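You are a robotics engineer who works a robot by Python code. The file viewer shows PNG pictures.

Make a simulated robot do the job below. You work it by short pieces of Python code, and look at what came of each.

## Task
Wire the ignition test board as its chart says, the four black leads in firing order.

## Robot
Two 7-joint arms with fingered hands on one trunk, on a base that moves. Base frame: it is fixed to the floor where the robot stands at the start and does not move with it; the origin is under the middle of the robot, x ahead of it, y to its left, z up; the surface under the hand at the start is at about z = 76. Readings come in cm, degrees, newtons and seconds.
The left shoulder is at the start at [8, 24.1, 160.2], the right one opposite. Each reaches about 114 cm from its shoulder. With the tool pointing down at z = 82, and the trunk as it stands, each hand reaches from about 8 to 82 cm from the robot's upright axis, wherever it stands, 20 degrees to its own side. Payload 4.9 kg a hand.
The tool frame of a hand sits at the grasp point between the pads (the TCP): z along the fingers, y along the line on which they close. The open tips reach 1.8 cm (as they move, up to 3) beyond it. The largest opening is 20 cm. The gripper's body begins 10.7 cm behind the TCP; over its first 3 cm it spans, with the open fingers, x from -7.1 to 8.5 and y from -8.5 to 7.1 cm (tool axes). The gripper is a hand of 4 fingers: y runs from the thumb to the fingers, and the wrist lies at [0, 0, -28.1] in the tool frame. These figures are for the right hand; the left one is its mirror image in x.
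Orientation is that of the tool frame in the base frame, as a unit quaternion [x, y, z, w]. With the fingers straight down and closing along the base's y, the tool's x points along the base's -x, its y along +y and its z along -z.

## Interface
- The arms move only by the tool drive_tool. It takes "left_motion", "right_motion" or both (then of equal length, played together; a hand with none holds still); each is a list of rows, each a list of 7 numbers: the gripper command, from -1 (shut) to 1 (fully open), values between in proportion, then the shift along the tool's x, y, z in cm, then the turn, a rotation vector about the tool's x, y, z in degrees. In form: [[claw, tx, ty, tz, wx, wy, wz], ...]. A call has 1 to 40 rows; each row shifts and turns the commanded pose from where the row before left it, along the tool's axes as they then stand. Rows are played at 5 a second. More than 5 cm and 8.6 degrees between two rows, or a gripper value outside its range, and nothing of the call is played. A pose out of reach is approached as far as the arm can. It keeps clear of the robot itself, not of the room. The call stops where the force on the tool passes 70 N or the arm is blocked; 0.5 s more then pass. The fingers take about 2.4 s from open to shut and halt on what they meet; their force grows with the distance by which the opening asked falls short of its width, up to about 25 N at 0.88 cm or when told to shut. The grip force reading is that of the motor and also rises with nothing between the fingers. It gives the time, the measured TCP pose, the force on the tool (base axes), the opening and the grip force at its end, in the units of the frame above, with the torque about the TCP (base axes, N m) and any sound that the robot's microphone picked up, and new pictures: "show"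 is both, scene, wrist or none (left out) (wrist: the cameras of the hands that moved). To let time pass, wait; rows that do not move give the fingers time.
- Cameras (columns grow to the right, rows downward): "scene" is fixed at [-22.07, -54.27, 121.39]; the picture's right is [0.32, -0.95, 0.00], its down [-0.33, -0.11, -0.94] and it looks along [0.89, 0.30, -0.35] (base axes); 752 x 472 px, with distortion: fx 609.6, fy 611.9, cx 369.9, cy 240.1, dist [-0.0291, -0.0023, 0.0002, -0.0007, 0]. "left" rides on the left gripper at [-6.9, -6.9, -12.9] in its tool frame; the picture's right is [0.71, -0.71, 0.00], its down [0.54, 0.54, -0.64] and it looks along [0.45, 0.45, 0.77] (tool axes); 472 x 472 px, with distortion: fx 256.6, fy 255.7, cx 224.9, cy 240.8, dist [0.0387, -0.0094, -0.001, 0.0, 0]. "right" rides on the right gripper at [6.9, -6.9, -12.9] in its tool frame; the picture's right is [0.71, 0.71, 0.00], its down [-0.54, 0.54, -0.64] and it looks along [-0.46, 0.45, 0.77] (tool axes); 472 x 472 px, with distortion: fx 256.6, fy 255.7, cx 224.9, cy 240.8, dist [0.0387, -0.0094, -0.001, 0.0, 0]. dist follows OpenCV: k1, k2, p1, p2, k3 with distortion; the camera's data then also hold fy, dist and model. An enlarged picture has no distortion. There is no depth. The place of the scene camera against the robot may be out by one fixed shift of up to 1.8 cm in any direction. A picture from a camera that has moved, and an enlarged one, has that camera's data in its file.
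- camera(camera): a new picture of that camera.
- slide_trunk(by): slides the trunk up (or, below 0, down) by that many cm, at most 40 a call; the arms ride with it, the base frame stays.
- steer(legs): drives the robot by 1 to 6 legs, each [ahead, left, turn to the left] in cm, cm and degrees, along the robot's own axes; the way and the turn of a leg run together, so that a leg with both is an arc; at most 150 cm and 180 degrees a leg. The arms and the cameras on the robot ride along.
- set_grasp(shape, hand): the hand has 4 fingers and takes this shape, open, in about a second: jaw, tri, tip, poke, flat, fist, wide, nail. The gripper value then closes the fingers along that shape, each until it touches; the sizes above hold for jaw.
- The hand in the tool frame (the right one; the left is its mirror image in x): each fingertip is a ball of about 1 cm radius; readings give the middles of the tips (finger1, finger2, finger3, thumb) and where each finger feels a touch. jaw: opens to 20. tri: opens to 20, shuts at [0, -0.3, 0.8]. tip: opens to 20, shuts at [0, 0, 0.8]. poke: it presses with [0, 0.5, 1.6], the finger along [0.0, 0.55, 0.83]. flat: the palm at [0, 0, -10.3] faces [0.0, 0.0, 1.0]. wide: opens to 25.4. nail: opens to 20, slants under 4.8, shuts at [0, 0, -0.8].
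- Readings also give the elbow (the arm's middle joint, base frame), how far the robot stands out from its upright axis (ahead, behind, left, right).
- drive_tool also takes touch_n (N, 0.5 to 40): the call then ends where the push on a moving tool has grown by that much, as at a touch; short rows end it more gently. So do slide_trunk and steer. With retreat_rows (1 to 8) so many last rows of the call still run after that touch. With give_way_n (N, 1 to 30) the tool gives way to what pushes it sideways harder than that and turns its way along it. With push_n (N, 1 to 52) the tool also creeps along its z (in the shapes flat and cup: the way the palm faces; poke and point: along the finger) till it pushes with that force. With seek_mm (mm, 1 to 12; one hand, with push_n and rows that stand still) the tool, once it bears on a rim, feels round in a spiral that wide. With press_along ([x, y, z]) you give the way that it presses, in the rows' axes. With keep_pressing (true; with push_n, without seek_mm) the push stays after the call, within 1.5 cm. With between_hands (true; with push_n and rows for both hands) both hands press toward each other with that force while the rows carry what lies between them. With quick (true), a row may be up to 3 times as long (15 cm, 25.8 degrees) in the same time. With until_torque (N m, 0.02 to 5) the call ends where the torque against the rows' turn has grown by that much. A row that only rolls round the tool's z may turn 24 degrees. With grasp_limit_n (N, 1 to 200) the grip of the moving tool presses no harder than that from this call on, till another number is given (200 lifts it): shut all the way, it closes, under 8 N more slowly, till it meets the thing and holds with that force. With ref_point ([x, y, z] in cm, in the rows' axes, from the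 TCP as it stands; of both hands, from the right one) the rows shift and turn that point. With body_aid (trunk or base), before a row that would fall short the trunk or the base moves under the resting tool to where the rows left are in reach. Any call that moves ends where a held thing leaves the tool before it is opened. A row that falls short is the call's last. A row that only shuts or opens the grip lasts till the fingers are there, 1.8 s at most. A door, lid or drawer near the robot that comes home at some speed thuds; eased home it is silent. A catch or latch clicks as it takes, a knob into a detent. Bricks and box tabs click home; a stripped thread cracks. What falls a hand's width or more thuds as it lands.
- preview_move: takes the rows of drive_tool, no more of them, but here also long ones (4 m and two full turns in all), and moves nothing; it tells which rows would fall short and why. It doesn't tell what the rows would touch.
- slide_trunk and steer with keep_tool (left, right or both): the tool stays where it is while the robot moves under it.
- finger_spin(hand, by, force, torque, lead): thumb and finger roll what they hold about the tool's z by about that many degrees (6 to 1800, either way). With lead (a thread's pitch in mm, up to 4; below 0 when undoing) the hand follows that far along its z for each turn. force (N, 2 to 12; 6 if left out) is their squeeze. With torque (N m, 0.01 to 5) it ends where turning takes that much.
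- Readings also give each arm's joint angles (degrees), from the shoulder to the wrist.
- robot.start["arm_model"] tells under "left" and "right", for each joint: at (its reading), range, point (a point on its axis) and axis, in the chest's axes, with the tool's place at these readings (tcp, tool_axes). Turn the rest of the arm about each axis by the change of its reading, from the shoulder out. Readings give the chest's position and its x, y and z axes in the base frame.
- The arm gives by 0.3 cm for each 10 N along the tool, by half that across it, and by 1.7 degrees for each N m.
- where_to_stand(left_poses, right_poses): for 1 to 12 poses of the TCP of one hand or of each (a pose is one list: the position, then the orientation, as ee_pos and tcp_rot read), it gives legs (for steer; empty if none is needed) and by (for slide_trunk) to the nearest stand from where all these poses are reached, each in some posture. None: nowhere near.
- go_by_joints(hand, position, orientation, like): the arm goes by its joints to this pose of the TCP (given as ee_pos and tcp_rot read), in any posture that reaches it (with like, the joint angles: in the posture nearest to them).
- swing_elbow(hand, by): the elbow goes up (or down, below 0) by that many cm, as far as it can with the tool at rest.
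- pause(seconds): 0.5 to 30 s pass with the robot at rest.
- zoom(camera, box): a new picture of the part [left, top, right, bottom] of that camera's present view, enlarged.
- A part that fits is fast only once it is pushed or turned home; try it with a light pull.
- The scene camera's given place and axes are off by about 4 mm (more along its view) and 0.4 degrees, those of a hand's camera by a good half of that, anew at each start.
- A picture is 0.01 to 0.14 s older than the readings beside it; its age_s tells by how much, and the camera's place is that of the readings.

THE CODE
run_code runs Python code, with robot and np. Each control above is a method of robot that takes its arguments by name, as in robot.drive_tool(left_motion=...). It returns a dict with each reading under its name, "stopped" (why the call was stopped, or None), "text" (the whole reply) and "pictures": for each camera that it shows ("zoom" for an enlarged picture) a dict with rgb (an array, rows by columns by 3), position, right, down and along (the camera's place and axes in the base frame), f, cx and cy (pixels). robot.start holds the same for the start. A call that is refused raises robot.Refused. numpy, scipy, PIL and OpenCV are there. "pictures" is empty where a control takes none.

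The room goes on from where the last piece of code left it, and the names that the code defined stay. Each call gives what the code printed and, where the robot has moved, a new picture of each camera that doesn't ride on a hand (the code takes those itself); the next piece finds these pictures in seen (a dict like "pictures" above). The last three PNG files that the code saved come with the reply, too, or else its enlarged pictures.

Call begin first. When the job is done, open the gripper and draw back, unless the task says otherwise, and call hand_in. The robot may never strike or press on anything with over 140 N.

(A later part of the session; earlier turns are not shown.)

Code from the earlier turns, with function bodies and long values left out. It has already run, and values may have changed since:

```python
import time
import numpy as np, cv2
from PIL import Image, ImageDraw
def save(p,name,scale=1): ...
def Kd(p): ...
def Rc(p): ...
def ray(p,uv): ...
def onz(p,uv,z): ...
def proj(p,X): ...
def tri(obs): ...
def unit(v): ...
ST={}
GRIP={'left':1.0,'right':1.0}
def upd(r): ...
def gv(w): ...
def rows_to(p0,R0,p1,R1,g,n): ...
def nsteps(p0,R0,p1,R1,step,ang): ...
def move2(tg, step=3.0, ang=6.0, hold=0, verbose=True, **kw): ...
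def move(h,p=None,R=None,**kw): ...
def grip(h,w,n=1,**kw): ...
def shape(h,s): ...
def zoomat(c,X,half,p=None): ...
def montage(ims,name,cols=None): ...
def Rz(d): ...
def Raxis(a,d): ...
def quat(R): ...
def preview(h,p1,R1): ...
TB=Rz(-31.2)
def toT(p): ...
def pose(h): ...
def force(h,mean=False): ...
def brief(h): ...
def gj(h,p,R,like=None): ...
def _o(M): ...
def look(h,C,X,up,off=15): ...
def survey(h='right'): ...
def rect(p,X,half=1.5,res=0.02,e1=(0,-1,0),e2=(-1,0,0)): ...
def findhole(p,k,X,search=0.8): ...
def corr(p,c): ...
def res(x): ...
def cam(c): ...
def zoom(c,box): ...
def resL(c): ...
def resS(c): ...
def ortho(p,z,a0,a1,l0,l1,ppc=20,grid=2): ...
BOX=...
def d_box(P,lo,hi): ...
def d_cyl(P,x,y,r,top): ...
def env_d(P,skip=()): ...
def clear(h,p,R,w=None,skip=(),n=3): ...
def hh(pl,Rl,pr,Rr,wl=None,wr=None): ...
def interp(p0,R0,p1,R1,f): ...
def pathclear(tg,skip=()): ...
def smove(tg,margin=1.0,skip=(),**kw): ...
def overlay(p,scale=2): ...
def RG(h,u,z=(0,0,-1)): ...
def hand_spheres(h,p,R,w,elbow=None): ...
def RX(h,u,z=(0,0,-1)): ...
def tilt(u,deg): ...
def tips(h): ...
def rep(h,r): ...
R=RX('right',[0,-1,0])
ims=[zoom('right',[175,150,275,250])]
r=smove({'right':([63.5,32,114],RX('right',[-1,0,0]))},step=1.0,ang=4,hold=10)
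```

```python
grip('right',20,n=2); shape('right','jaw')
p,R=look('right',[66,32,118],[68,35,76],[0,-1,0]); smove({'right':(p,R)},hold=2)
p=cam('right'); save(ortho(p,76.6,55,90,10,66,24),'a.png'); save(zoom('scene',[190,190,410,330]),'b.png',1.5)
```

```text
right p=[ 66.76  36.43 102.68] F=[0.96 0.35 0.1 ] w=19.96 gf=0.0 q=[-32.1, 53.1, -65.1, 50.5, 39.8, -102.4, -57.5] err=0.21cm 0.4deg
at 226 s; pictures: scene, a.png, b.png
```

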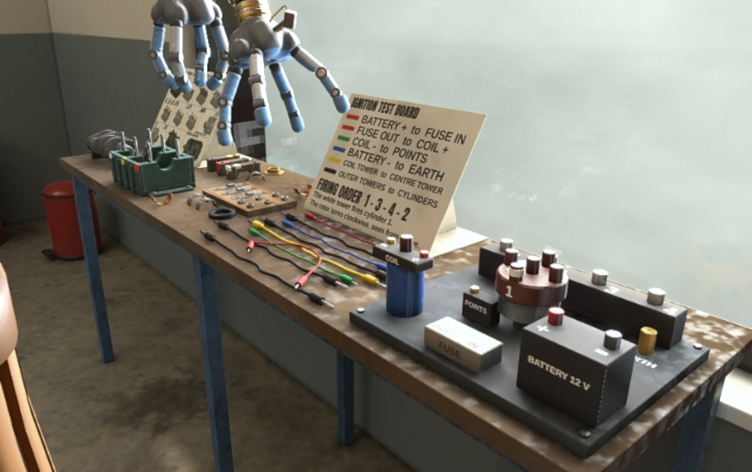

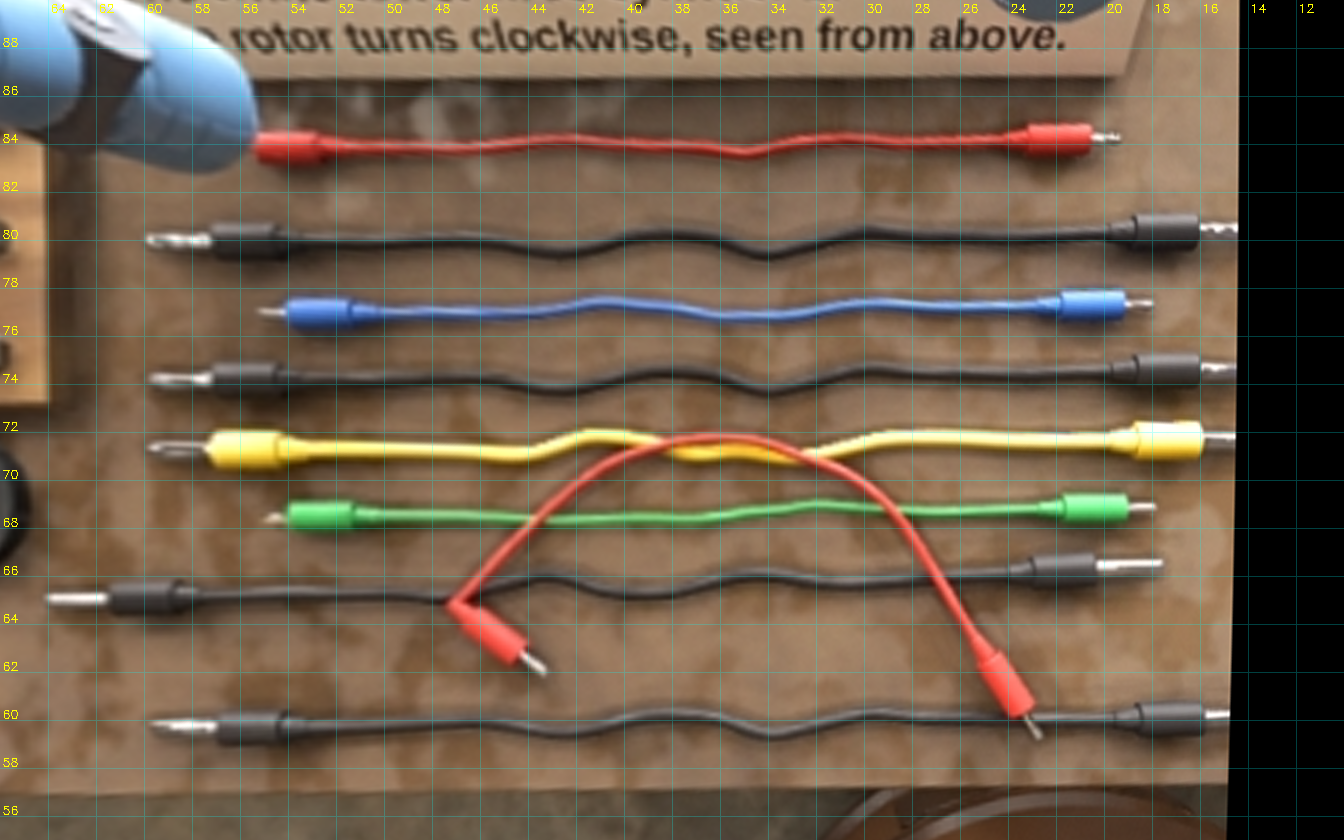

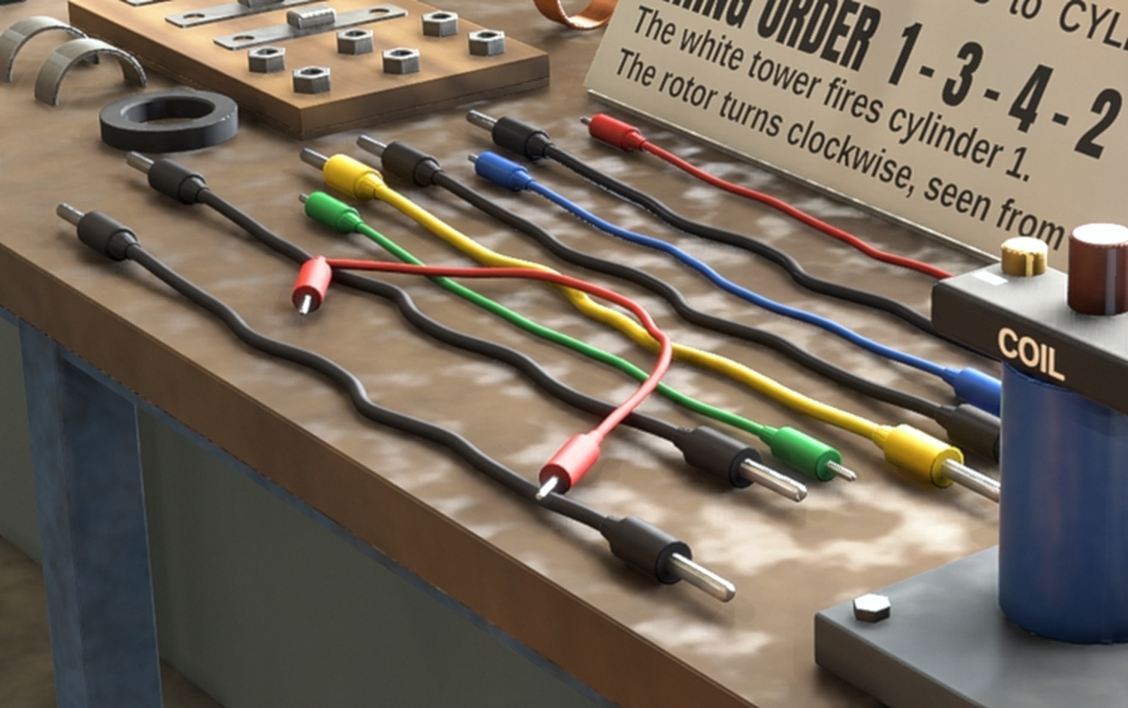

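```python
smove({'right':([62,27,92],RX('right',[-0.83,-0.55,0]))})
shape('right','tip'); grip('right',1.8,n=6,grasp_limit_n=200)
smove({'right':([63,26,85],None)},hold=2)
p=zoomat('right',[61.4,24,76.7],50); s=zoomat('scene',[61.4,24,76.7],20)
montage([p,s],'a.png'); save(ortho(p,76.8,57,67,19,30,50,1),'b.png')
```

```text
right p=[62.22 27.15 92.05] F=[-0.82 -0.38  0.5 ] w=19.96 gf=0.1 q=[-0.9, 29.1, -72.7, 80.7, 27.1, -90.3, -52.0] err=0.28cm 0.7deg
right p=[63.   25.87 85.14] F=[-0.6  0.8 -0.2] w=1.83 gf=0.0 q=[-2.8, 28.1, -72.2, 70.4, 26.6, -80.9, -55.0] err=0.19cm 0.0deg
at 234 s; pictures: scene, a.png, b.png
```

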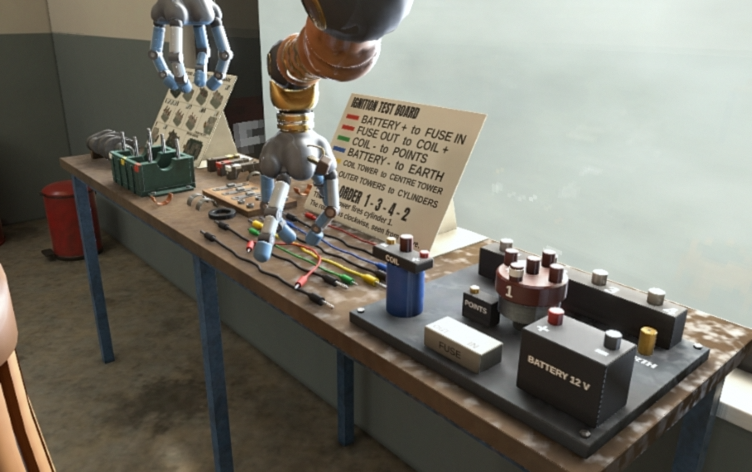

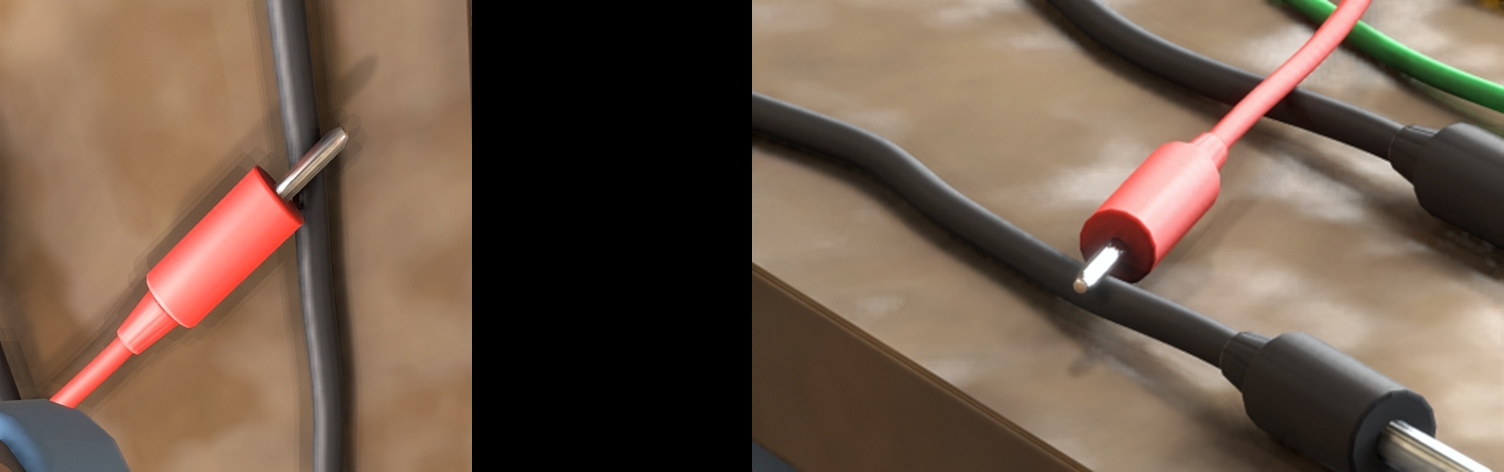

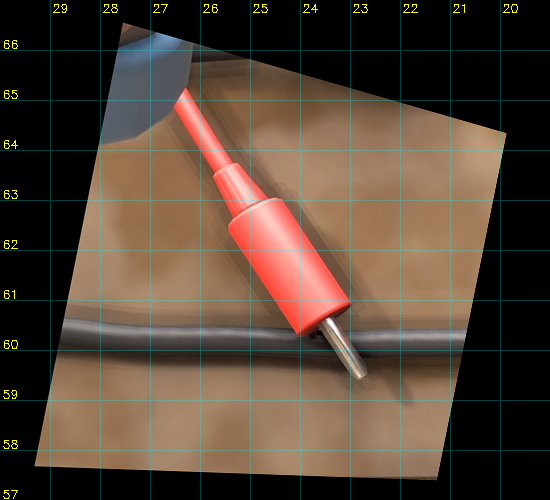

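```python
T,e1=tri([(p,(343,133)),(s,(328,286))]); E,e2=tri([(p,(127,343)),(s,(461,143))]); print(T,e1,E,e2,np.linalg.norm(T-E))
d=unit(T-E); G=T-d*3.1; print(d,G)
u=unit([d[0],d[1],0]); R=RX('right',u,tilt(u,-2))
def cz(r,h='right'):
    t=r.get(h+'_touch'); 
    return None if not t else [None if x is None else x for x in (t[1],t[3])]
move('right',[G[0],G[1],79.2],R,step=2,hold=2)
r=move('right',[G[0],G[1],78.2],R,step=0.3,hold=2); rep('right',r)
r=upd(robot.drive_tool(right_motion=[[GRIP['right'],0,0,0,0,0,0]]*6,push_n=4)); rep('right',r)
save(zoomat('scene',G,20),'b.png')
```

```text
[59.59 22.65 76.91] [0.13 0.13] [63.69 25.31 77.08] [0.14 0.14] 4.885695754998298
[-0.84 -0.54 -0.03] [62.19 24.34 77.02]
right p=[62.23 24.55 79.13] F=[-0.19  0.12  0.2 ] w=1.83 gf=0.0 q=[-2.1, 24.9, -72.7, 64.7, 23.6, -71.7, -56.0] err=0.23cm 0.5deg
right p=[61.93 24.31 78.04] F=[-0.48  0.41  0.6 ] w=1.83 gf=0.2 q=[-3.4, 25.1, -72.3, 62.4, 24.2, -70.5, -56.2] err=0.30cm 0.4deg
right p=[61.93 24.31 78.04] F=[-0.48  0.41  0.6 ] w=1.83 gf=0.2 [[0.02, 1.79, 0.77], [-0.03, -1.92, 0.79]] None None
right p=[62.06 24.32 77.91] F=[ 0.38 -0.82  4.7 ] w=1.83 gf=0.0 [[0.02, 1.79, 0.77], [0.1, -1.75, 0.79]] [None, [0.59, 1.59, 1.94], None, [0.64, -1.86, 1.95]] None
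at 239 s; pictures: scene, b.png
```

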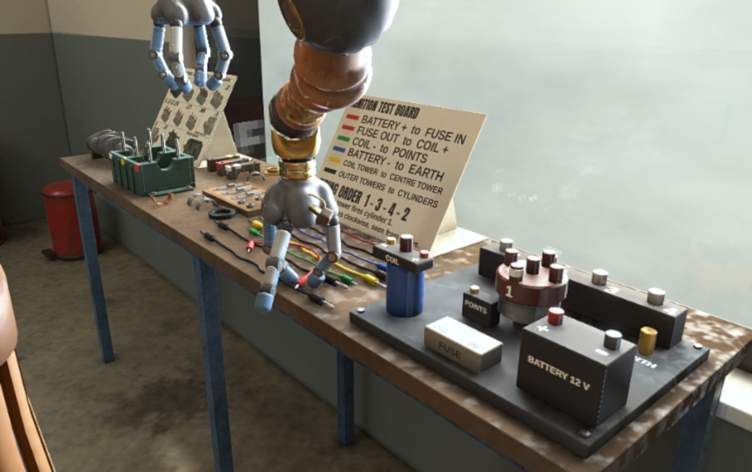

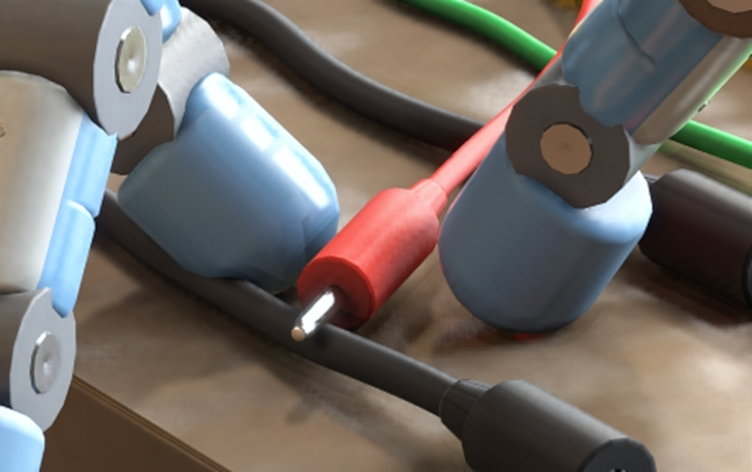

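```python
GRIP['right']=-1
r=upd(robot.drive_tool(right_motion=[[-1,0,0,0,0,0,0]]*6,push_n=2,grasp_limit_n=5)); rep('right',r); print(r['right_fingertips'])
p0,_=pose('right')
r=move('right',p0+[0,0,2],R,step=0.5,hold=1,verbose=False); rep('right',r)
for i in range(6):
    r=move('right',p0+[0.5,3*(i%2==0),2+1.5*(i%2==0)],R,step=0.5,verbose=False); print(r['time'],end=' '); rep('right',r)
    if r['stopped']: break
save(zoomat('scene',p0+[0,0,1],20),'b.png')
```

```text
right p=[61.9  24.39 77.95] F=[-0.51 -0.89  2.9 ] w=0.58 gf=4.8 [[-0.04, 1.37, 0.68], [0.02, -1.35, 0.76]] [None, [0.05, 0.6, 1.1], None, [0.28, -0.83, 1.25]] None
[[12.12, 0.05, 0.24], [-0.04, 1.37, 0.68], [-12.52, 0.03, 0.17], [0.02, -1.35, 0.76]]
right p=[61.92 24.32 79.95] F=[ 0.33 -0.74 -1.1 ] w=0.58 gf=5.4 [[-0.04, 1.37, 0.68], [0.02, -1.35, 0.76]] [None, [-0.04, 0.58, 0.98], None, [-0.03, -0.48, 0.95]] None
243.4 right p=[62.57 27.35 81.38] F=[-0.82 -0.38 -0.2 ] w=0.58 gf=4.4 [[-0.04, 1.37, 0.68], [0.02, -1.35, 0.76]] [None, [-0.01, 0.6, 0.94], None, [-0.03, -0.46, 0.98]] None
245.1 right p=[62.31 24.49 80.11] F=[-0.12  0.39  0.2 ] w=0.58 gf=5.6 [[-0.04, 1.37, 0.68], [0.02, -1.35, 0.76]] [None, [0.02, 0.61, 0.95], None, [0.0, -0.47, 0.94]] None
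246.8 right p=[62.38 27.4  81.15] F=[-0.63  0.08 -0.4 ] w=0.58 gf=4.6 [[-0.04, 1.37, 0.68], [0.02, -1.35, 0.76]] [None, [0.02, 0.52, 1.01], None, [0.01, -0.46, 1.01]] None
248.5 right p=[62.3  24.27 80.11] F=[ 0.24  0.38 -0.2 ] w=0.58 gf=4.5 [[-0.04, 1.37, 0.68], [0.02, -1.35, 0.76]] [None, [-0.03, 0.54, 1.0], None, [-0.02, -0.55, 1.04]] None
250.4 right p=[62.43 27.44 81.34] F=[0.77 0.47 0.5 ] w=0.58 gf=5.2 [[-0.04, 1.37, 0.68], [0.02, -1.35, 0.76]] [None, [-0.03, 0.65, 0.99], None, [-0.07, -0.48, 1.02]] None
252.0 right p=[62.42 24.58 80.  ] F=[ 0.82  0.38 -0.7 ] w=0.58 gf=5.2 [[-0.04, 1.37, 0.68], [0.02, -1.35, 0.76]] [None, [0.01, 0.61, 1.06], None, [-0.03, -0.59, 0.99]] None
at 252 s; pictures: scene, b.png
```

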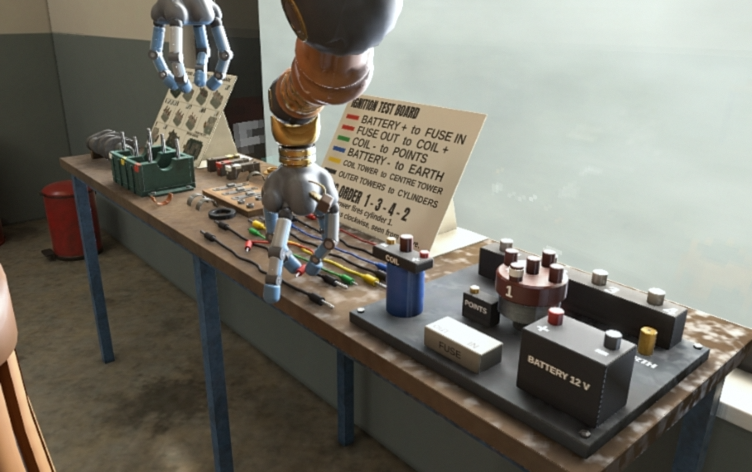

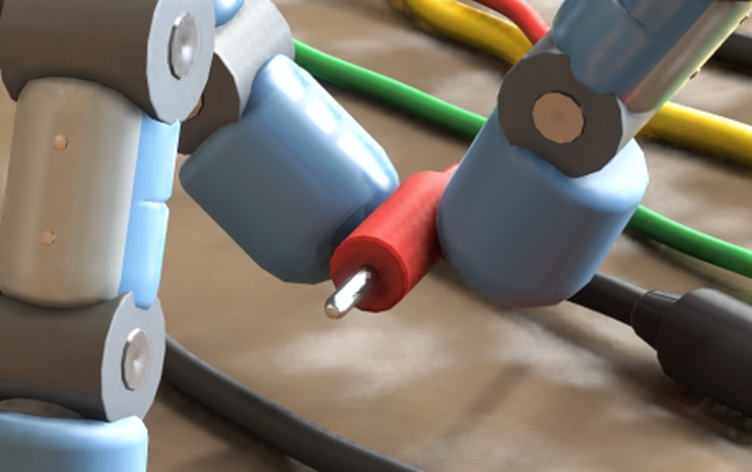

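```python
def RT(h,n,th):
    # hand leaning toward horizontal direction n by th degrees, camera on that (lower) side
    n=unit(n); t=np.radians(th); d=np.array([0,0,-1.])
    return RG(h,np.sin(t)*d+np.cos(t)*n,np.cos(t)*d-np.sin(t)*n)
r=upd(robot.drive_tool(right_motion=[[-1,0,0,0,0,0,0]]*2,grasp_limit_n=2.5)); rep('right',r)
RL=RT('left',[0,1,0],30)
print(pathclear({'left':([62.5,46,92],RL)}))
r=smove({'left':([62.5,46,92],RL)},step=4.5,ang=8); rep('right',r); print(r['time'])
```

```text
right p=[62.3  24.57 79.95] F=[-0.63  0.08 -0.2 ] w=0.66 gf=2.8 [[0.03, 1.34, 0.92], [0.02, -1.35, 0.76]] [None, [0.0, 0.71, 1.04], None, [0.05, -0.48, 1.03]] None
(10.97, 'hands f=1.00')
left p=[62.6  45.85 91.95] F=[0.1 1.  0.6] w=5.6 gf=0.1 q=[92.1, 54.8, -119.7, 91.8, 82.7, -61.9, -132.1] err=0.19cm 0.3deg
right p=[62.28 24.58 79.96] F=[0.03 0.14 0.3 ] w=0.65 gf=2.6 [[0.03, 1.54, 0.94], [0.02, -1.35, 0.76]] [None, [-0.01, 0.7, 1.06], None, [-0.03, -0.52, 1.06]] None
254.5
at 255 s; pictures: scene
```

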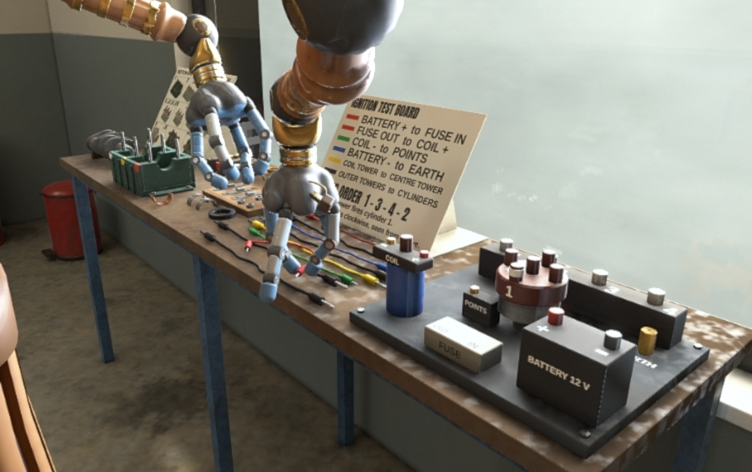

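```python
r=smove({'right':([61.5,19,89.5],RX('right',[-0.12,-1,0]))},step=1.6,ang=7,hold=1); rep('right',r)
pl=cam('left'); save(pl,'a.png',2); s=zoom('scene',[190,150,410,330]); save(s,'b.png',1.5)
```

```text
right p=[61.39 18.84 89.56] F=[-0.7   0.39 -0.5 ] w=0.53 gf=2.1 q=[20.6, 29.4, -92.7, 88.4, 29.3, -87.2, -101.7] err=0.20cm 0.2deg
right p=[61.39 18.84 89.56] F=[-0.7   0.39 -0.5 ] w=0.53 gf=2.1 [[-0.04, 1.41, 0.89], [-0.08, -1.34, 0.91]] [None, [0.0, 0.58, 1.02], None, [0.02, -0.53, 0.95]] None
at 257 s; pictures: scene, a.png, b.png
```

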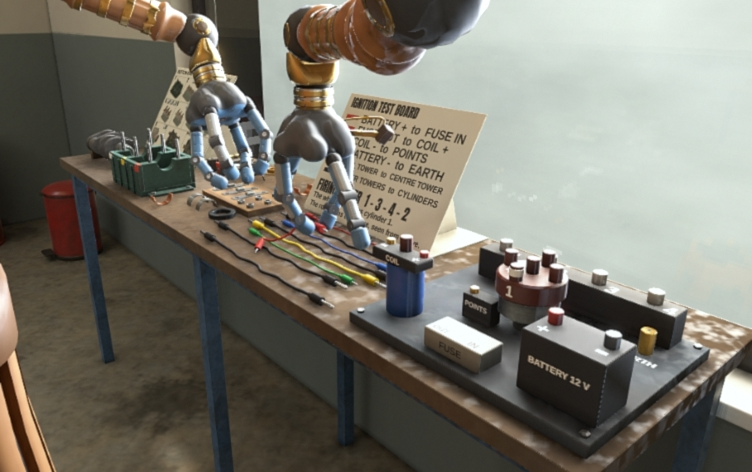

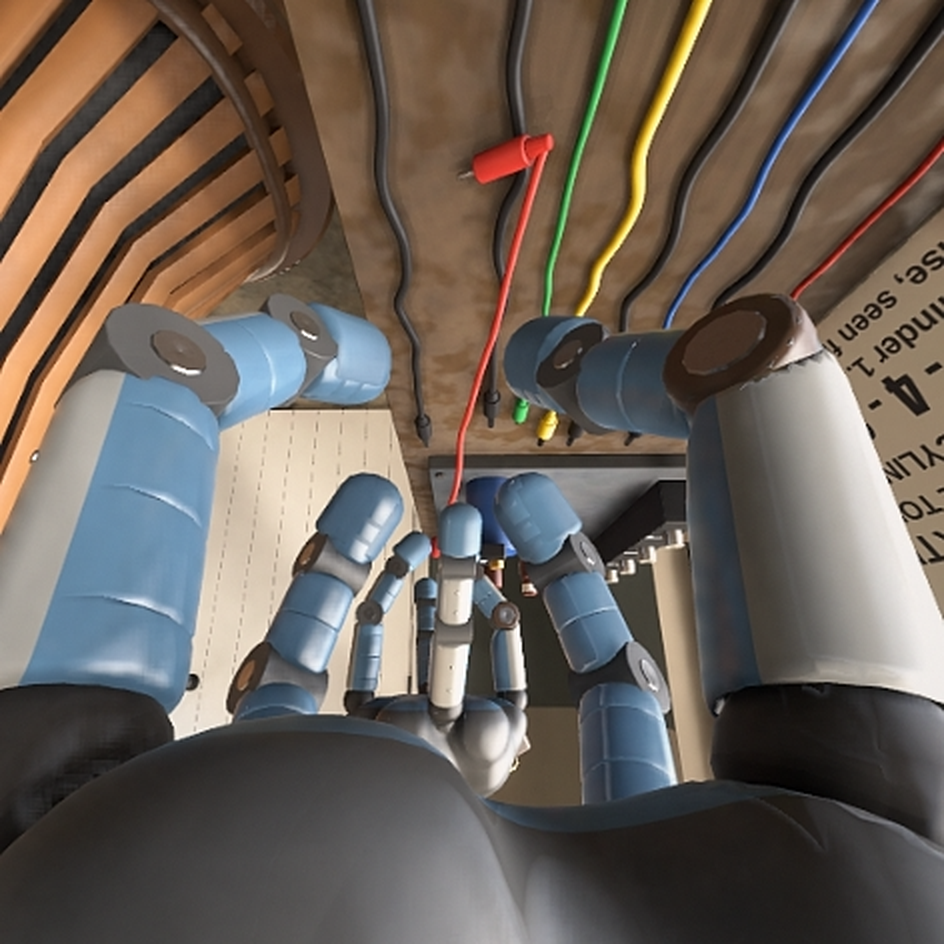

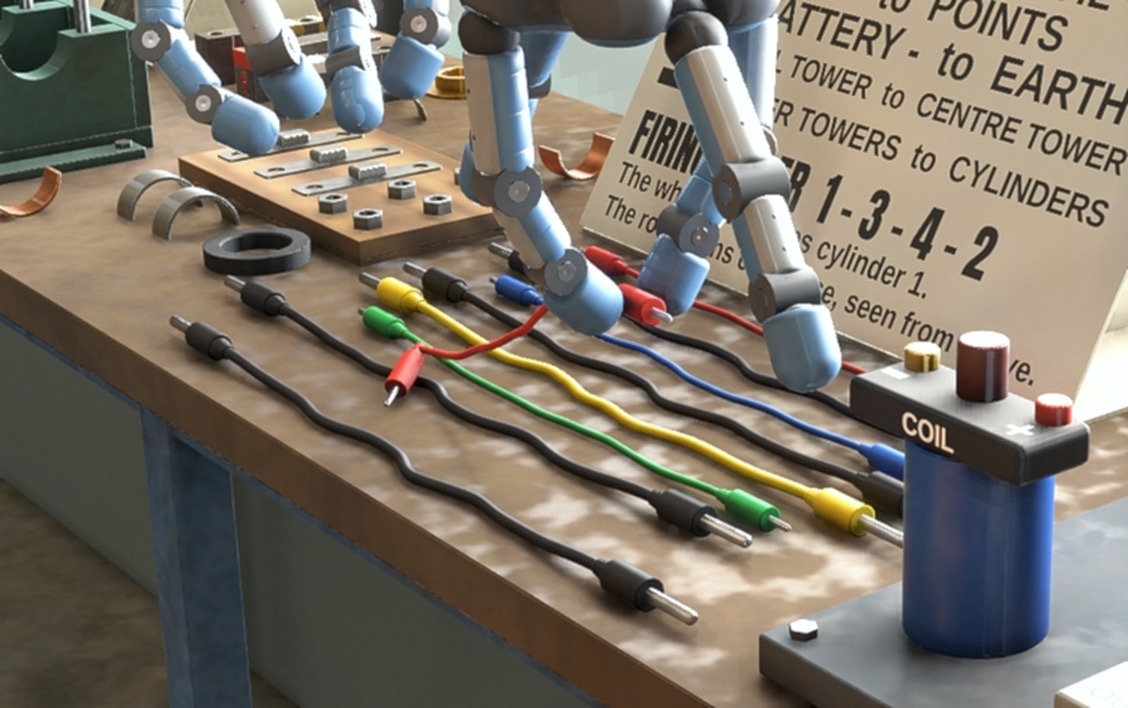

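```python
def dens(P,n=40):
    P=np.array(P,float); return np.concatenate([np.linspace(a,b,n,endpoint=False) for a,b in zip(P[:-1],P[1:])]+[P[-1:]])
def curve3(pa,A,pb,B):
    out=[]; Bd=dens(B,15)
    for a in A:
        c=min((tri([(pa,a),(pb,b)]) for b in Bd),key=lambda t:t[1][0]); out.append(np.r_[c[0],c[1][0]])
    return np.array(out)
print(curve3(s,dens(np.array([(422,350),(455,356),(490,345),(525,328),(545,308)])/1.5,2),pl,np.array([(545,150),(525,215),(505,290),(485,360),(465,425),(455,500),(440,545)])/2))
```

```text
[[66.5  44.16 77.83  0.01]
 [66.11 41.86 78.42  0.01]
 [65.75 39.62 79.01  0.01]
 [65.19 36.98 80.2   0.01]
 [64.67 34.53 81.29  0.02]
 [63.96 31.76 82.68  0.01]
 [63.63 29.75 83.72  0.03]
 [63.44 28.51 84.62  0.01]
 [63.34 27.54 85.36  0.02]]
at 257 s; pictures: none, as the robot has not moved
```

```python
RL=RT('left',[0.2,1,0],30); C=np.array([65.0,36,80.65]); P=C+0.8*RL[:,2]
print(P,pathclear({'left':(P,RL)}))
r=smove({'left':(P,RL)},margin=0.3,step=2.5,hold=1); rep('right',r)
a=cam('left')
r=grip('left',0,n=2,grasp_limit_n=200); print(r['left_fingertips'],r.get('left_touch'),r['left_grip_force']); rep('right',r)
b=cam('left'); montage([a,b],'a.png'); save(zoom('scene',[190,150,410,330]),'b.png',1.5)
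```

```text
[64.92 35.61 79.96] (0.97, 'left table f=1.00')
left p=[64.78 35.87 79.92] F=[-0.65  0.31 -0.5 ] w=5.6 gf=0.0 q=[75.1, 43.0, -117.2, 72.3, 80.8, -57.8, -143.4] err=0.30cm 0.2deg
right p=[61.38 18.84 89.57] F=[-0.45  0.55 -0.5 ] w=0.53 gf=2.3 [[-0.04, 1.41, 0.89], [-0.08, -1.34, 0.91]] [None, [-0.04, 0.57, 1.01], None, [0.02, -0.4, 1.05]] None
[[-0.97, 0.12, 0.86], [-0.03, 1.03, 0.91], [1.07, 0.14, 0.92], [-0.03, -0.88, 0.86]] None 24.9
right p=[61.4  18.83 89.57] F=[ 0.27 -0.07  0.2 ] w=0.53 gf=2.4 [[-0.04, 1.41, 0.89], [-0.08, -1.34, 0.91]] [None, [-0.04, 0.61, 1.0], None, [-0.02, -0.51, 0.97]] None
at 262 s; pictures: scene, a.png, b.png
```

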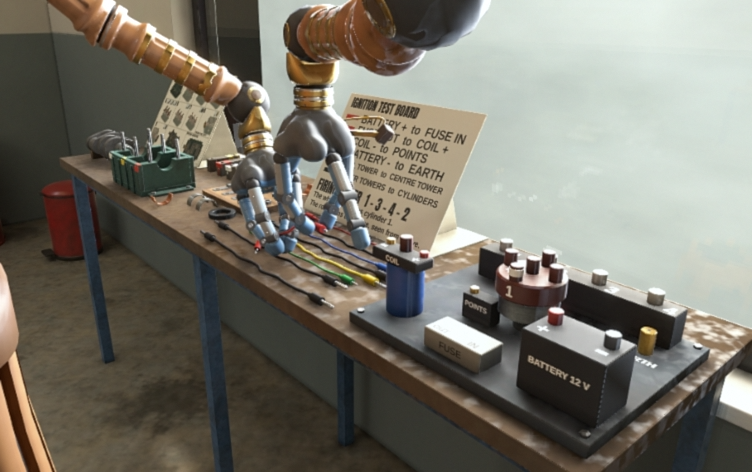

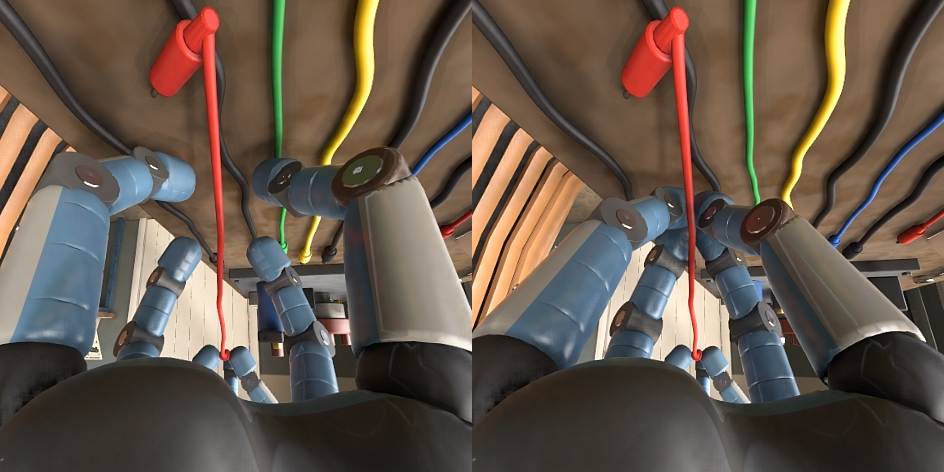

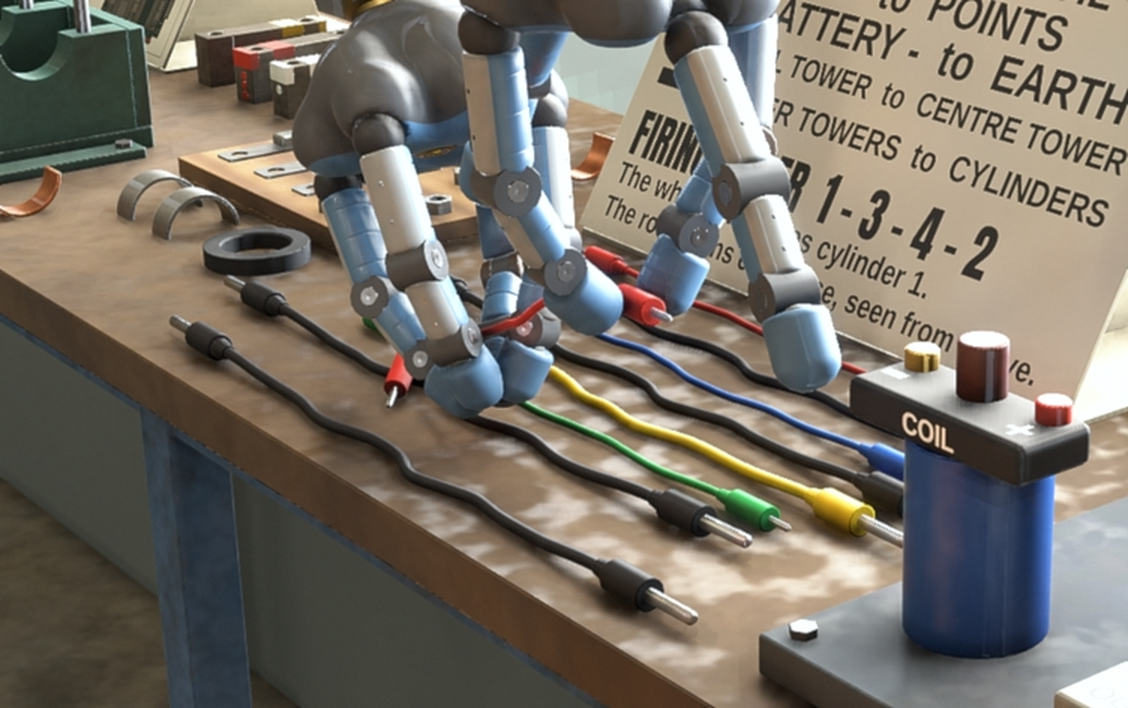

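```python
R=RX('right',[-0.87,-0.5,0])
r=smove({'right':([62,21,86],R)},step=2,ang=8,margin=0.5); rep('right',r)
r=smove({'right':([62.6,22.0,78.7],R)},step=1.5,hold=1,margin=0.3); rep('right',r)
r=grip('right',2.2,n=3,grasp_limit_n=200)
smove({'right':([62,18,102],None)},margin=0.3,step=4)
shape('right','jaw'); grip('right',5.5,n=2)
smove({'left':([67,36,92],RT('left',[0,1,0],30))},step=1.2)
smove({'left':([67,36,104],None)},step=1.0,hold=10)
save(cam('left'),'a.png'); save(zoom('scene',[120,60,440,330]),'b.png',1.5)
```

```text
right p=[62.18 21.05 86.06] F=[ 0.32  0.43 -0.9 ] w=0.53 gf=2.1 q=[9.6, 21.3, -74.6, 79.7, 20.6, -85.9, -57.1] err=0.19cm 0.2deg
right p=[62.18 21.05 86.06] F=[ 0.32  0.43 -0.9 ] w=0.53 gf=2.1 [[-0.04, 1.41, 0.89], [-0.08, -1.34, 0.91]] [None, [0.01, 0.6, 0.93], None, [0.0, -0.49, 1.03]] None
right p=[62.54 22.05 78.68] F=[-0.46 -0.4  -0.3 ] w=0.53 gf=2.6 q=[-0.1, 24.0, -71.5, 64.5, 23.6, -73.9, -56.7] err=0.08cm 0.3deg
right p=[62.54 22.05 78.68] F=[-0.46 -0.4  -0.3 ] w=0.53 gf=2.6 [[-0.04, 1.41, 0.89], [-0.08, -1.34, 0.91]] [None, [0.05, 0.61, 0.94], None, [-0.04, -0.52, 0.97]] None
right p=[ 61.94  17.97 101.75] F=[-0.13 -1.13  0.1 ] w=2.31 gf=0.1 q=[18.7, 21.3, -75.4, 103.5, 21.6, -107.7, -57.1] err=0.26cm 0.0deg
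left p=[67.01 35.71 92.22] F=[ 0.76 -1.06 -0.2 ] w=0.02 gf=25.5 q=[82.4, 51.0, -117.8, 93.5, 77.0, -59.9, -119.9] err=0.36cm 0.4deg
left p=[ 66.97  35.95 103.66] F=[-0.09 -0.05 -1.4 ] w=0.02 gf=24.9 q=[84.6, 58.1, -113.4, 107.6, 79.6, -66.3, -110.7] err=0.34cm 0.3deg
at 281 s; pictures: scene, a.png, b.png
```

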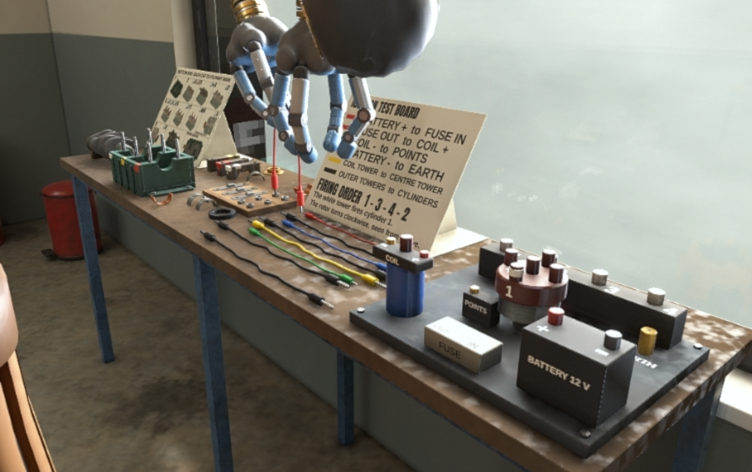

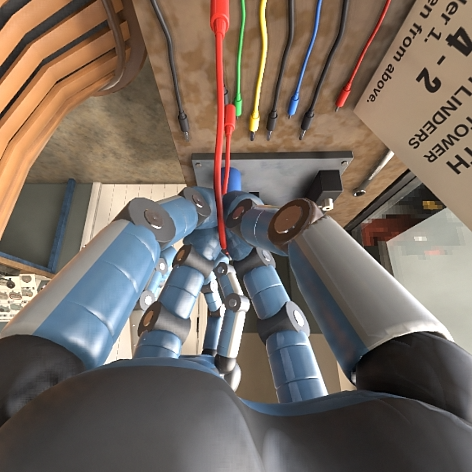

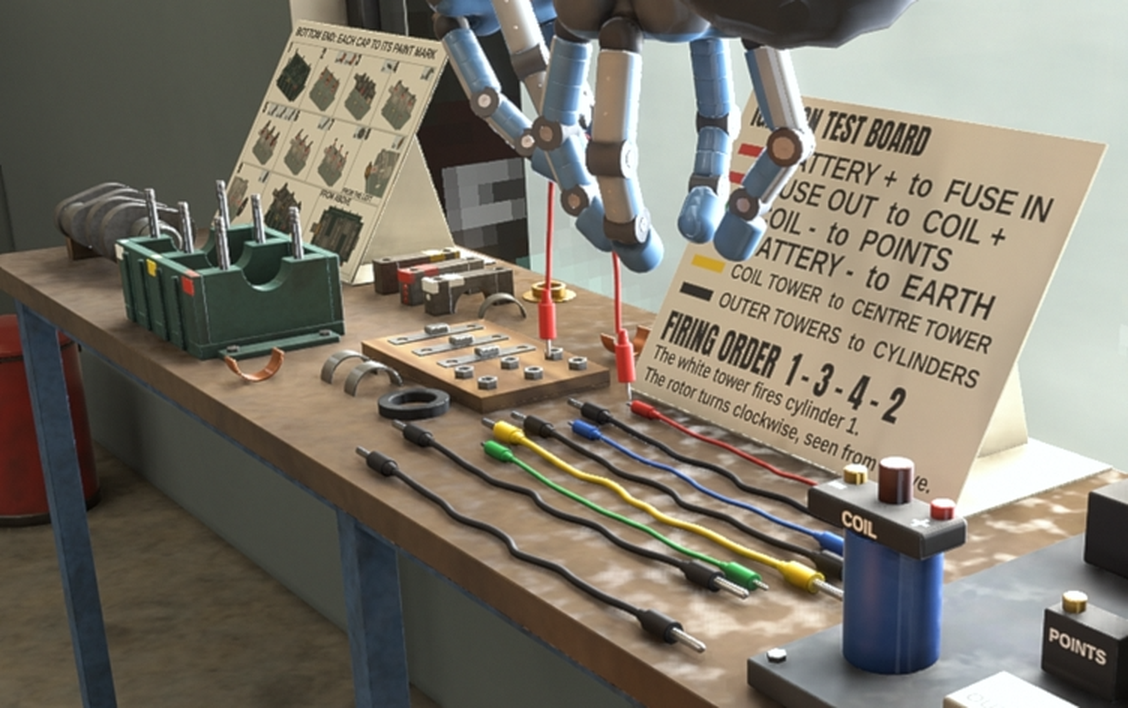

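```python
lib5=r'''
from scipy.optimize import minimize
from scipy.ndimage import map_coordinates
PM={'thin':dict(rp=0.175,Lp=1.35,rb=0.6,Lb=2.55),'thick':dict(rp=0.3,Lp=2.9,rb=0.75,Lb=2.6)}
def fproj(p,P):
    if '_R' not in p: p['_R']=Rc(p); p['_K']=Kd(p)
    K,d=p['_K']; c=(P-p['position'])@p['_R']; x=c[:,0]/c[:,2]; y=c[:,1]/c[:,2]; r2=x*x+y*y; f=1+d[0]*r2+d[1]*r2**2
    return np.stack([K[0,0]*(x*f+2*d[2]*x*y+d[3]*(r2+2*x*x))+K[0,2],K[1,1]*(y*f+d[2]*(r2+2*y*y)+2*d[3]*x*y)+K[1,2]],1)
def outline(p,T,d,kind,pin=True):
    # T pin tip, d unit direction the pin points; returns 3D points and outward normals
    m=PM[kind]; v=unit(T-d*(m['Lp']+1)-p['position']); s=unit(np.cross(d,v)); w=np.cross(s,d)  # w: away from the camera
    P=[];N=[]
    def sides(s0,s1,r0,r1,n):
        for f in np.linspace(0,1,n):
            for sg in(1,-1): P.append(T-d*(s0+f*(s1-s0))+sg*(r0+f*(r1-r0))*s); N.append(sg*s)
    def arc(s0,r,side,nd,n=7):
        for a in np.linspace(-1.1,1.1,n):
            if abs(np.sin(a))*r<0.3 and side==99: continue
            e=np.sin(a)*s+side*np.cos(a)*w; P.append(T-d*s0+r*e); N.append(unit(nd*np.cos(a)*d+np.sin(a)*s*abs(d@v)))
    if pin:
        sides(0.25,m['Lp']-0.1,m['rp'],m['rp'],int(m['Lp']*5))
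        for a in(-0.6,0,0.6):
            vv=unit(d-v*(d@v)); e=np.cos(a)*vv+np.sin(a)*s; P.append(T-d*m['rp']*0.8+m['rp']*0.8*e); N.append(e)
    sides(m['Lp']+0.1,m['Lp']+m['Lb']-0.1,m['rb'],m['rb'],12)
    sg=-1 if d@v>0 else 1
    arc(m['Lp'],m['rb'],-1,1,9); arc(m['Lp']+m['Lb'],m['rb'],-sg,-1,6)
    e=m['Lp']+m['Lb']; sides(e+0.25,e+0.9,0.33 if kind=='thin' else 0.44,0.25 if kind=='thin' else 0.35,3)
    return np.array(P),np.array(N)
def gradimg(p,sig):
    g=cv2.GaussianBlur(np.sqrt(p['rgb'].astype(np.float32)/255),(0,0),sig)
    return cv2.Sobel(g,cv2.CV_32F,1,0)*sig/8,cv2.Sobel(g,cv2.CV_32F,0,1)*sig/8
def vscore(p,G,T,d,kind,pin=True):
    P,N=outline(p,T,d,kind,pin); uv=fproj(p,P); n=fproj(p,P+0.02*N)-uv; n/=np.linalg.norm(n,axis=1)[:,None]+1e-9
    u=uv[:,0].astype(np.float32)[None]; v=uv[:,1].astype(np.float32)[None]
    gx=cv2.remap(G[0],u,v,cv2.INTER_LINEAR)[0]; gy=cv2.remap(G[1],u,v,cv2.INTER_LINEAR)[0]
    a=np.linalg.norm(gx*n[:,:1]+gy*n[:,1:],axis=1); b=np.linalg.norm(gx*n[:,1:]-gy*n[:,:1],axis=1)
    x=np.maximum(a-0.8*b,0); return float(np.mean(x/(x+0.06)))
def fitplug(views,T0,d0,kind,rng=0.5,arng=8,pin=True,ns=250,seed=0):
    m=PM[kind]; L=m['Lp']+1.0; d0=unit(d0); C0=np.array(T0,float)-d0*L
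    e1=unit(np.cross(d0,[0.3,0.5,0.81] if abs(d0@[0.3,0.5,0.81])<0.9 else [1,0,0])); e2=np.cross(d0,e1)
    def un(x):
        d=unit(d0+e1*x[3]*0.4+e2*x[4]*0.4); return C0+x[:3]+d*L,d
    rs=np.random.RandomState(seed); ppc=[p['f']/np.linalg.norm(C0-p['position']) for p in views]
    sc=np.r_[[rng]*3,[np.radians(arng)/0.4]*2]
    cand=[np.zeros(5)]+list(rs.uniform(-1,1,(ns,5))*sc)
    for sig,keep in((0.13,5),(0.06,2),(0.025,1)):
        Gs=[gradimg(p,max(0.8,sig*k)) for p,k in zip(views,ppc)]
        f=lambda x:-np.mean([vscore(p,G,*un(x),kind,pin) for p,G in zip(views,Gs)])+0.02*np.sum(np.maximum(np.abs(x/sc)-1,0)**2)
        cand=sorted(cand,key=f)[:keep]
        cand=[minimize(f,x,method='Nelder-Mead',options=dict(initial_simplex=np.r_[[x],x+np.eye(5)*sig],xatol=0.004,fatol=1e-3,maxfev=160)).x for x in cand]
    T,d=un(cand[0]); return T,d,[round(vscore(p,G,T,d,kind,pin),2) for p,G in zip(views,Gs)]
def drawplug(p,T,d,kind,marks=()):
    im=p['rgb'].copy(); P,N=outline(p,np.array(T,float),d,kind)
    for u,v in fproj(p,P): cv2.circle(im,(int(round(u)),int(round(v))),1,(0,255,0) ,-1)
    for X in marks:
        u,v=proj(p,X); cv2.drawMarker(im,(int(round(u)),int(round(v))),(255,0,255),cv2.MARKER_CROSS,14,1)
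    return im
def viewat(c,X,size=4.0):
    p=cam(c); k=p['f']/((np.array(X)-p['position'])@p['along'])
    return zoomat(c,X,min(max(size*k,40 if c!='scene' else 25),230),p)
def RT(h,n,th):
    n=unit(n); t=np.radians(th); d=np.array([0,0,-1.])
    return RG(h,np.sin(t)*d+np.cos(t)*n,np.cos(t)*d-np.sin(t)*n)
'''
open('lib5.py','w').write(lib5); exec(lib5)
pl=cam('left'); s=zoom('scene',[120,60,440,330])
T,e=tri([(pl,(227,142)),(s,(629/1.5,398/1.5))]); print(T,e)
RR=RT('right',[0,-1,0],30)
G=T+[0,0,2.95]; P=G-0.75*RR[:,2]+[0,-7,0]
smove({'right':([66,14,97],RR)})
smove({'right':(P,RR)},hold=2)
vs=[viewat('right',G),viewat('scene',G),viewat('left',G)]
t0=time.time(); T,d,sc=fitplug(vs,T,[0,0,-1],'thin',rng=0.8); print(T,d,sc,time.time()-t0)
montage([drawplug(p,T,d,'thin') for p in vs],'a.png')
```

```text
[66.26 27.18 88.44] [1.06 1.06]
right p=[66.05 13.87 97.28] F=[ 0.74 -0.84  0.8 ] w=5.51 gf=0.0 q=[55.6, -5.0, -71.7, 103.0, 23.8, -92.1, -116.0] err=0.31cm 0.2deg
right p=[66.41 19.96 91.87] F=[ 0.46 -0.19 -0.5 ] w=5.51 gf=0.1 q=[45.1, 6.7, -78.9, 92.1, 31.5, -76.3, -102.6] err=0.27cm 0.2deg
[66.62 26.74 88.8 ] [ 0.06  0.13 -0.99] [0.25, 0.16, 0.37] 7.668258190155029
at 286 s; pictures: scene
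```

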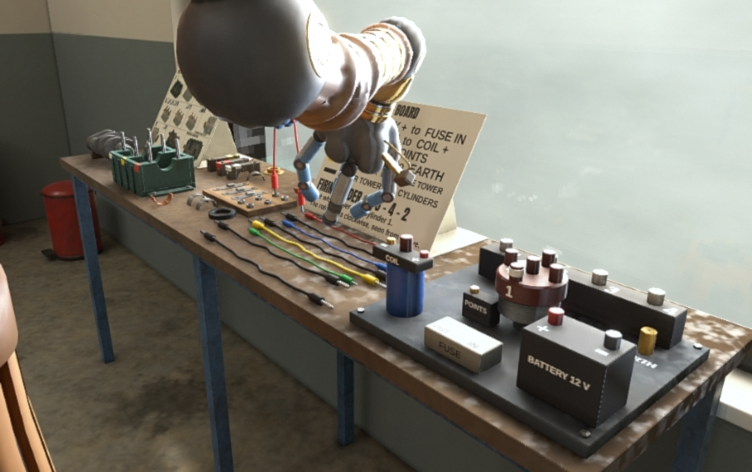

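View /workdir/runs/start0/a.png

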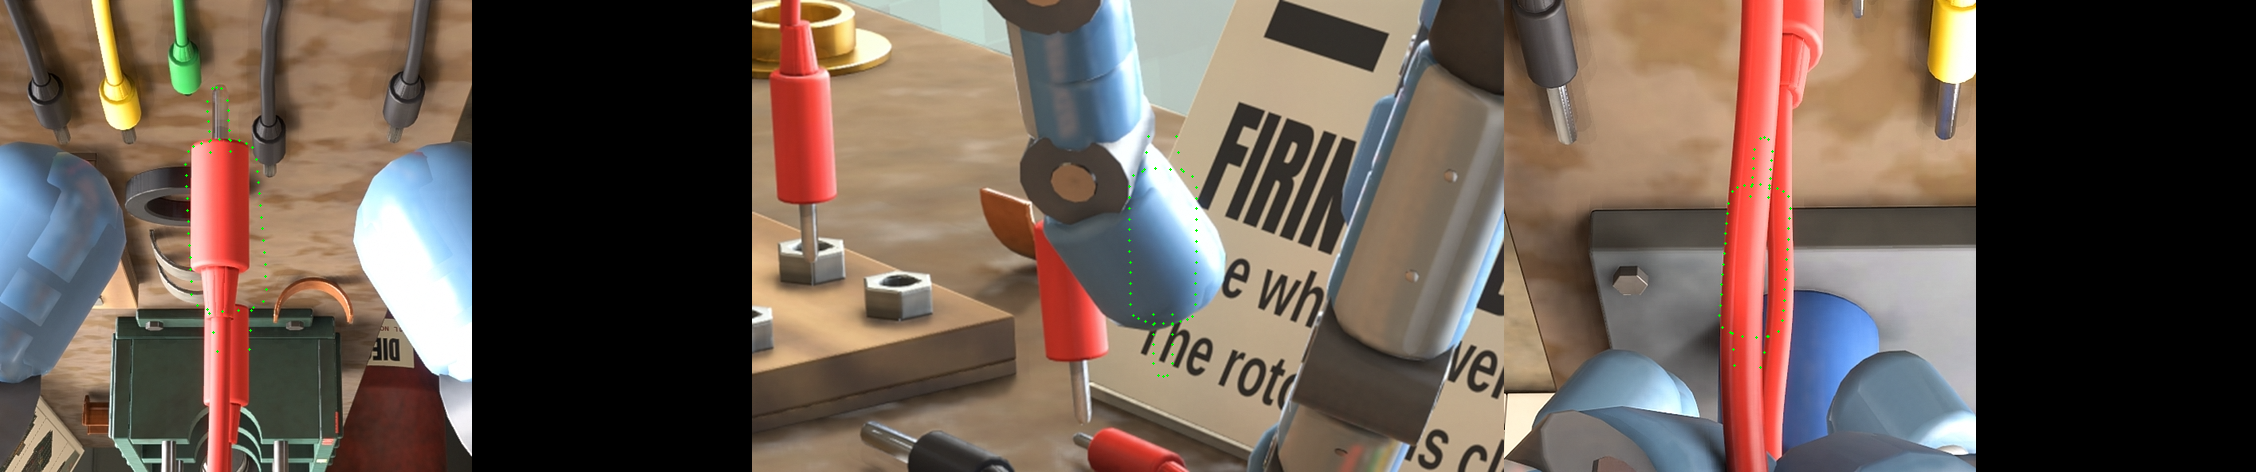

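```python
def strip(ims,name):
    ims=[i['rgb'] if isinstance(i,dict) else i for i in ims]; H=max(i.shape[0] for i in ims)
    M=np.hstack([np.pad(i,((0,H-i.shape[0]),(0,4),(0,0))) for i in ims])
    if M.shape[1]>1800: M=cv2.resize(M,None,fx=1800/M.shape[1],fy=1800/M.shape[1],interpolation=cv2.INTER_AREA)
    Image.fromarray(M).save(name)
T,e=tri([(vs[0],(218,89)),(vs[1],(330,419))]); print(T,e)
t0=time.time(); T,d,sc=fitplug(vs[:2],T,[0,0,-1],'thin',rng=0.3,ns=60); print(T,d,sc,time.time()-t0)
strip([drawplug(p,T,d,'thin') for p in vs[:2]],'a.png')
print(TB.T@ST['right_elbow'],TB.T@ST['left_elbow'])
```

```text
[66.66 29.62 87.38] [0.16 0.16]
[66.6  29.38 87.18] [-0.   -0.11 -0.99] [0.3, 0.34] 3.748539924621582
[ 31.42 -17.47 117.93] [ 30.71  68.95 137.38]
at 286 s; pictures: a.png
```

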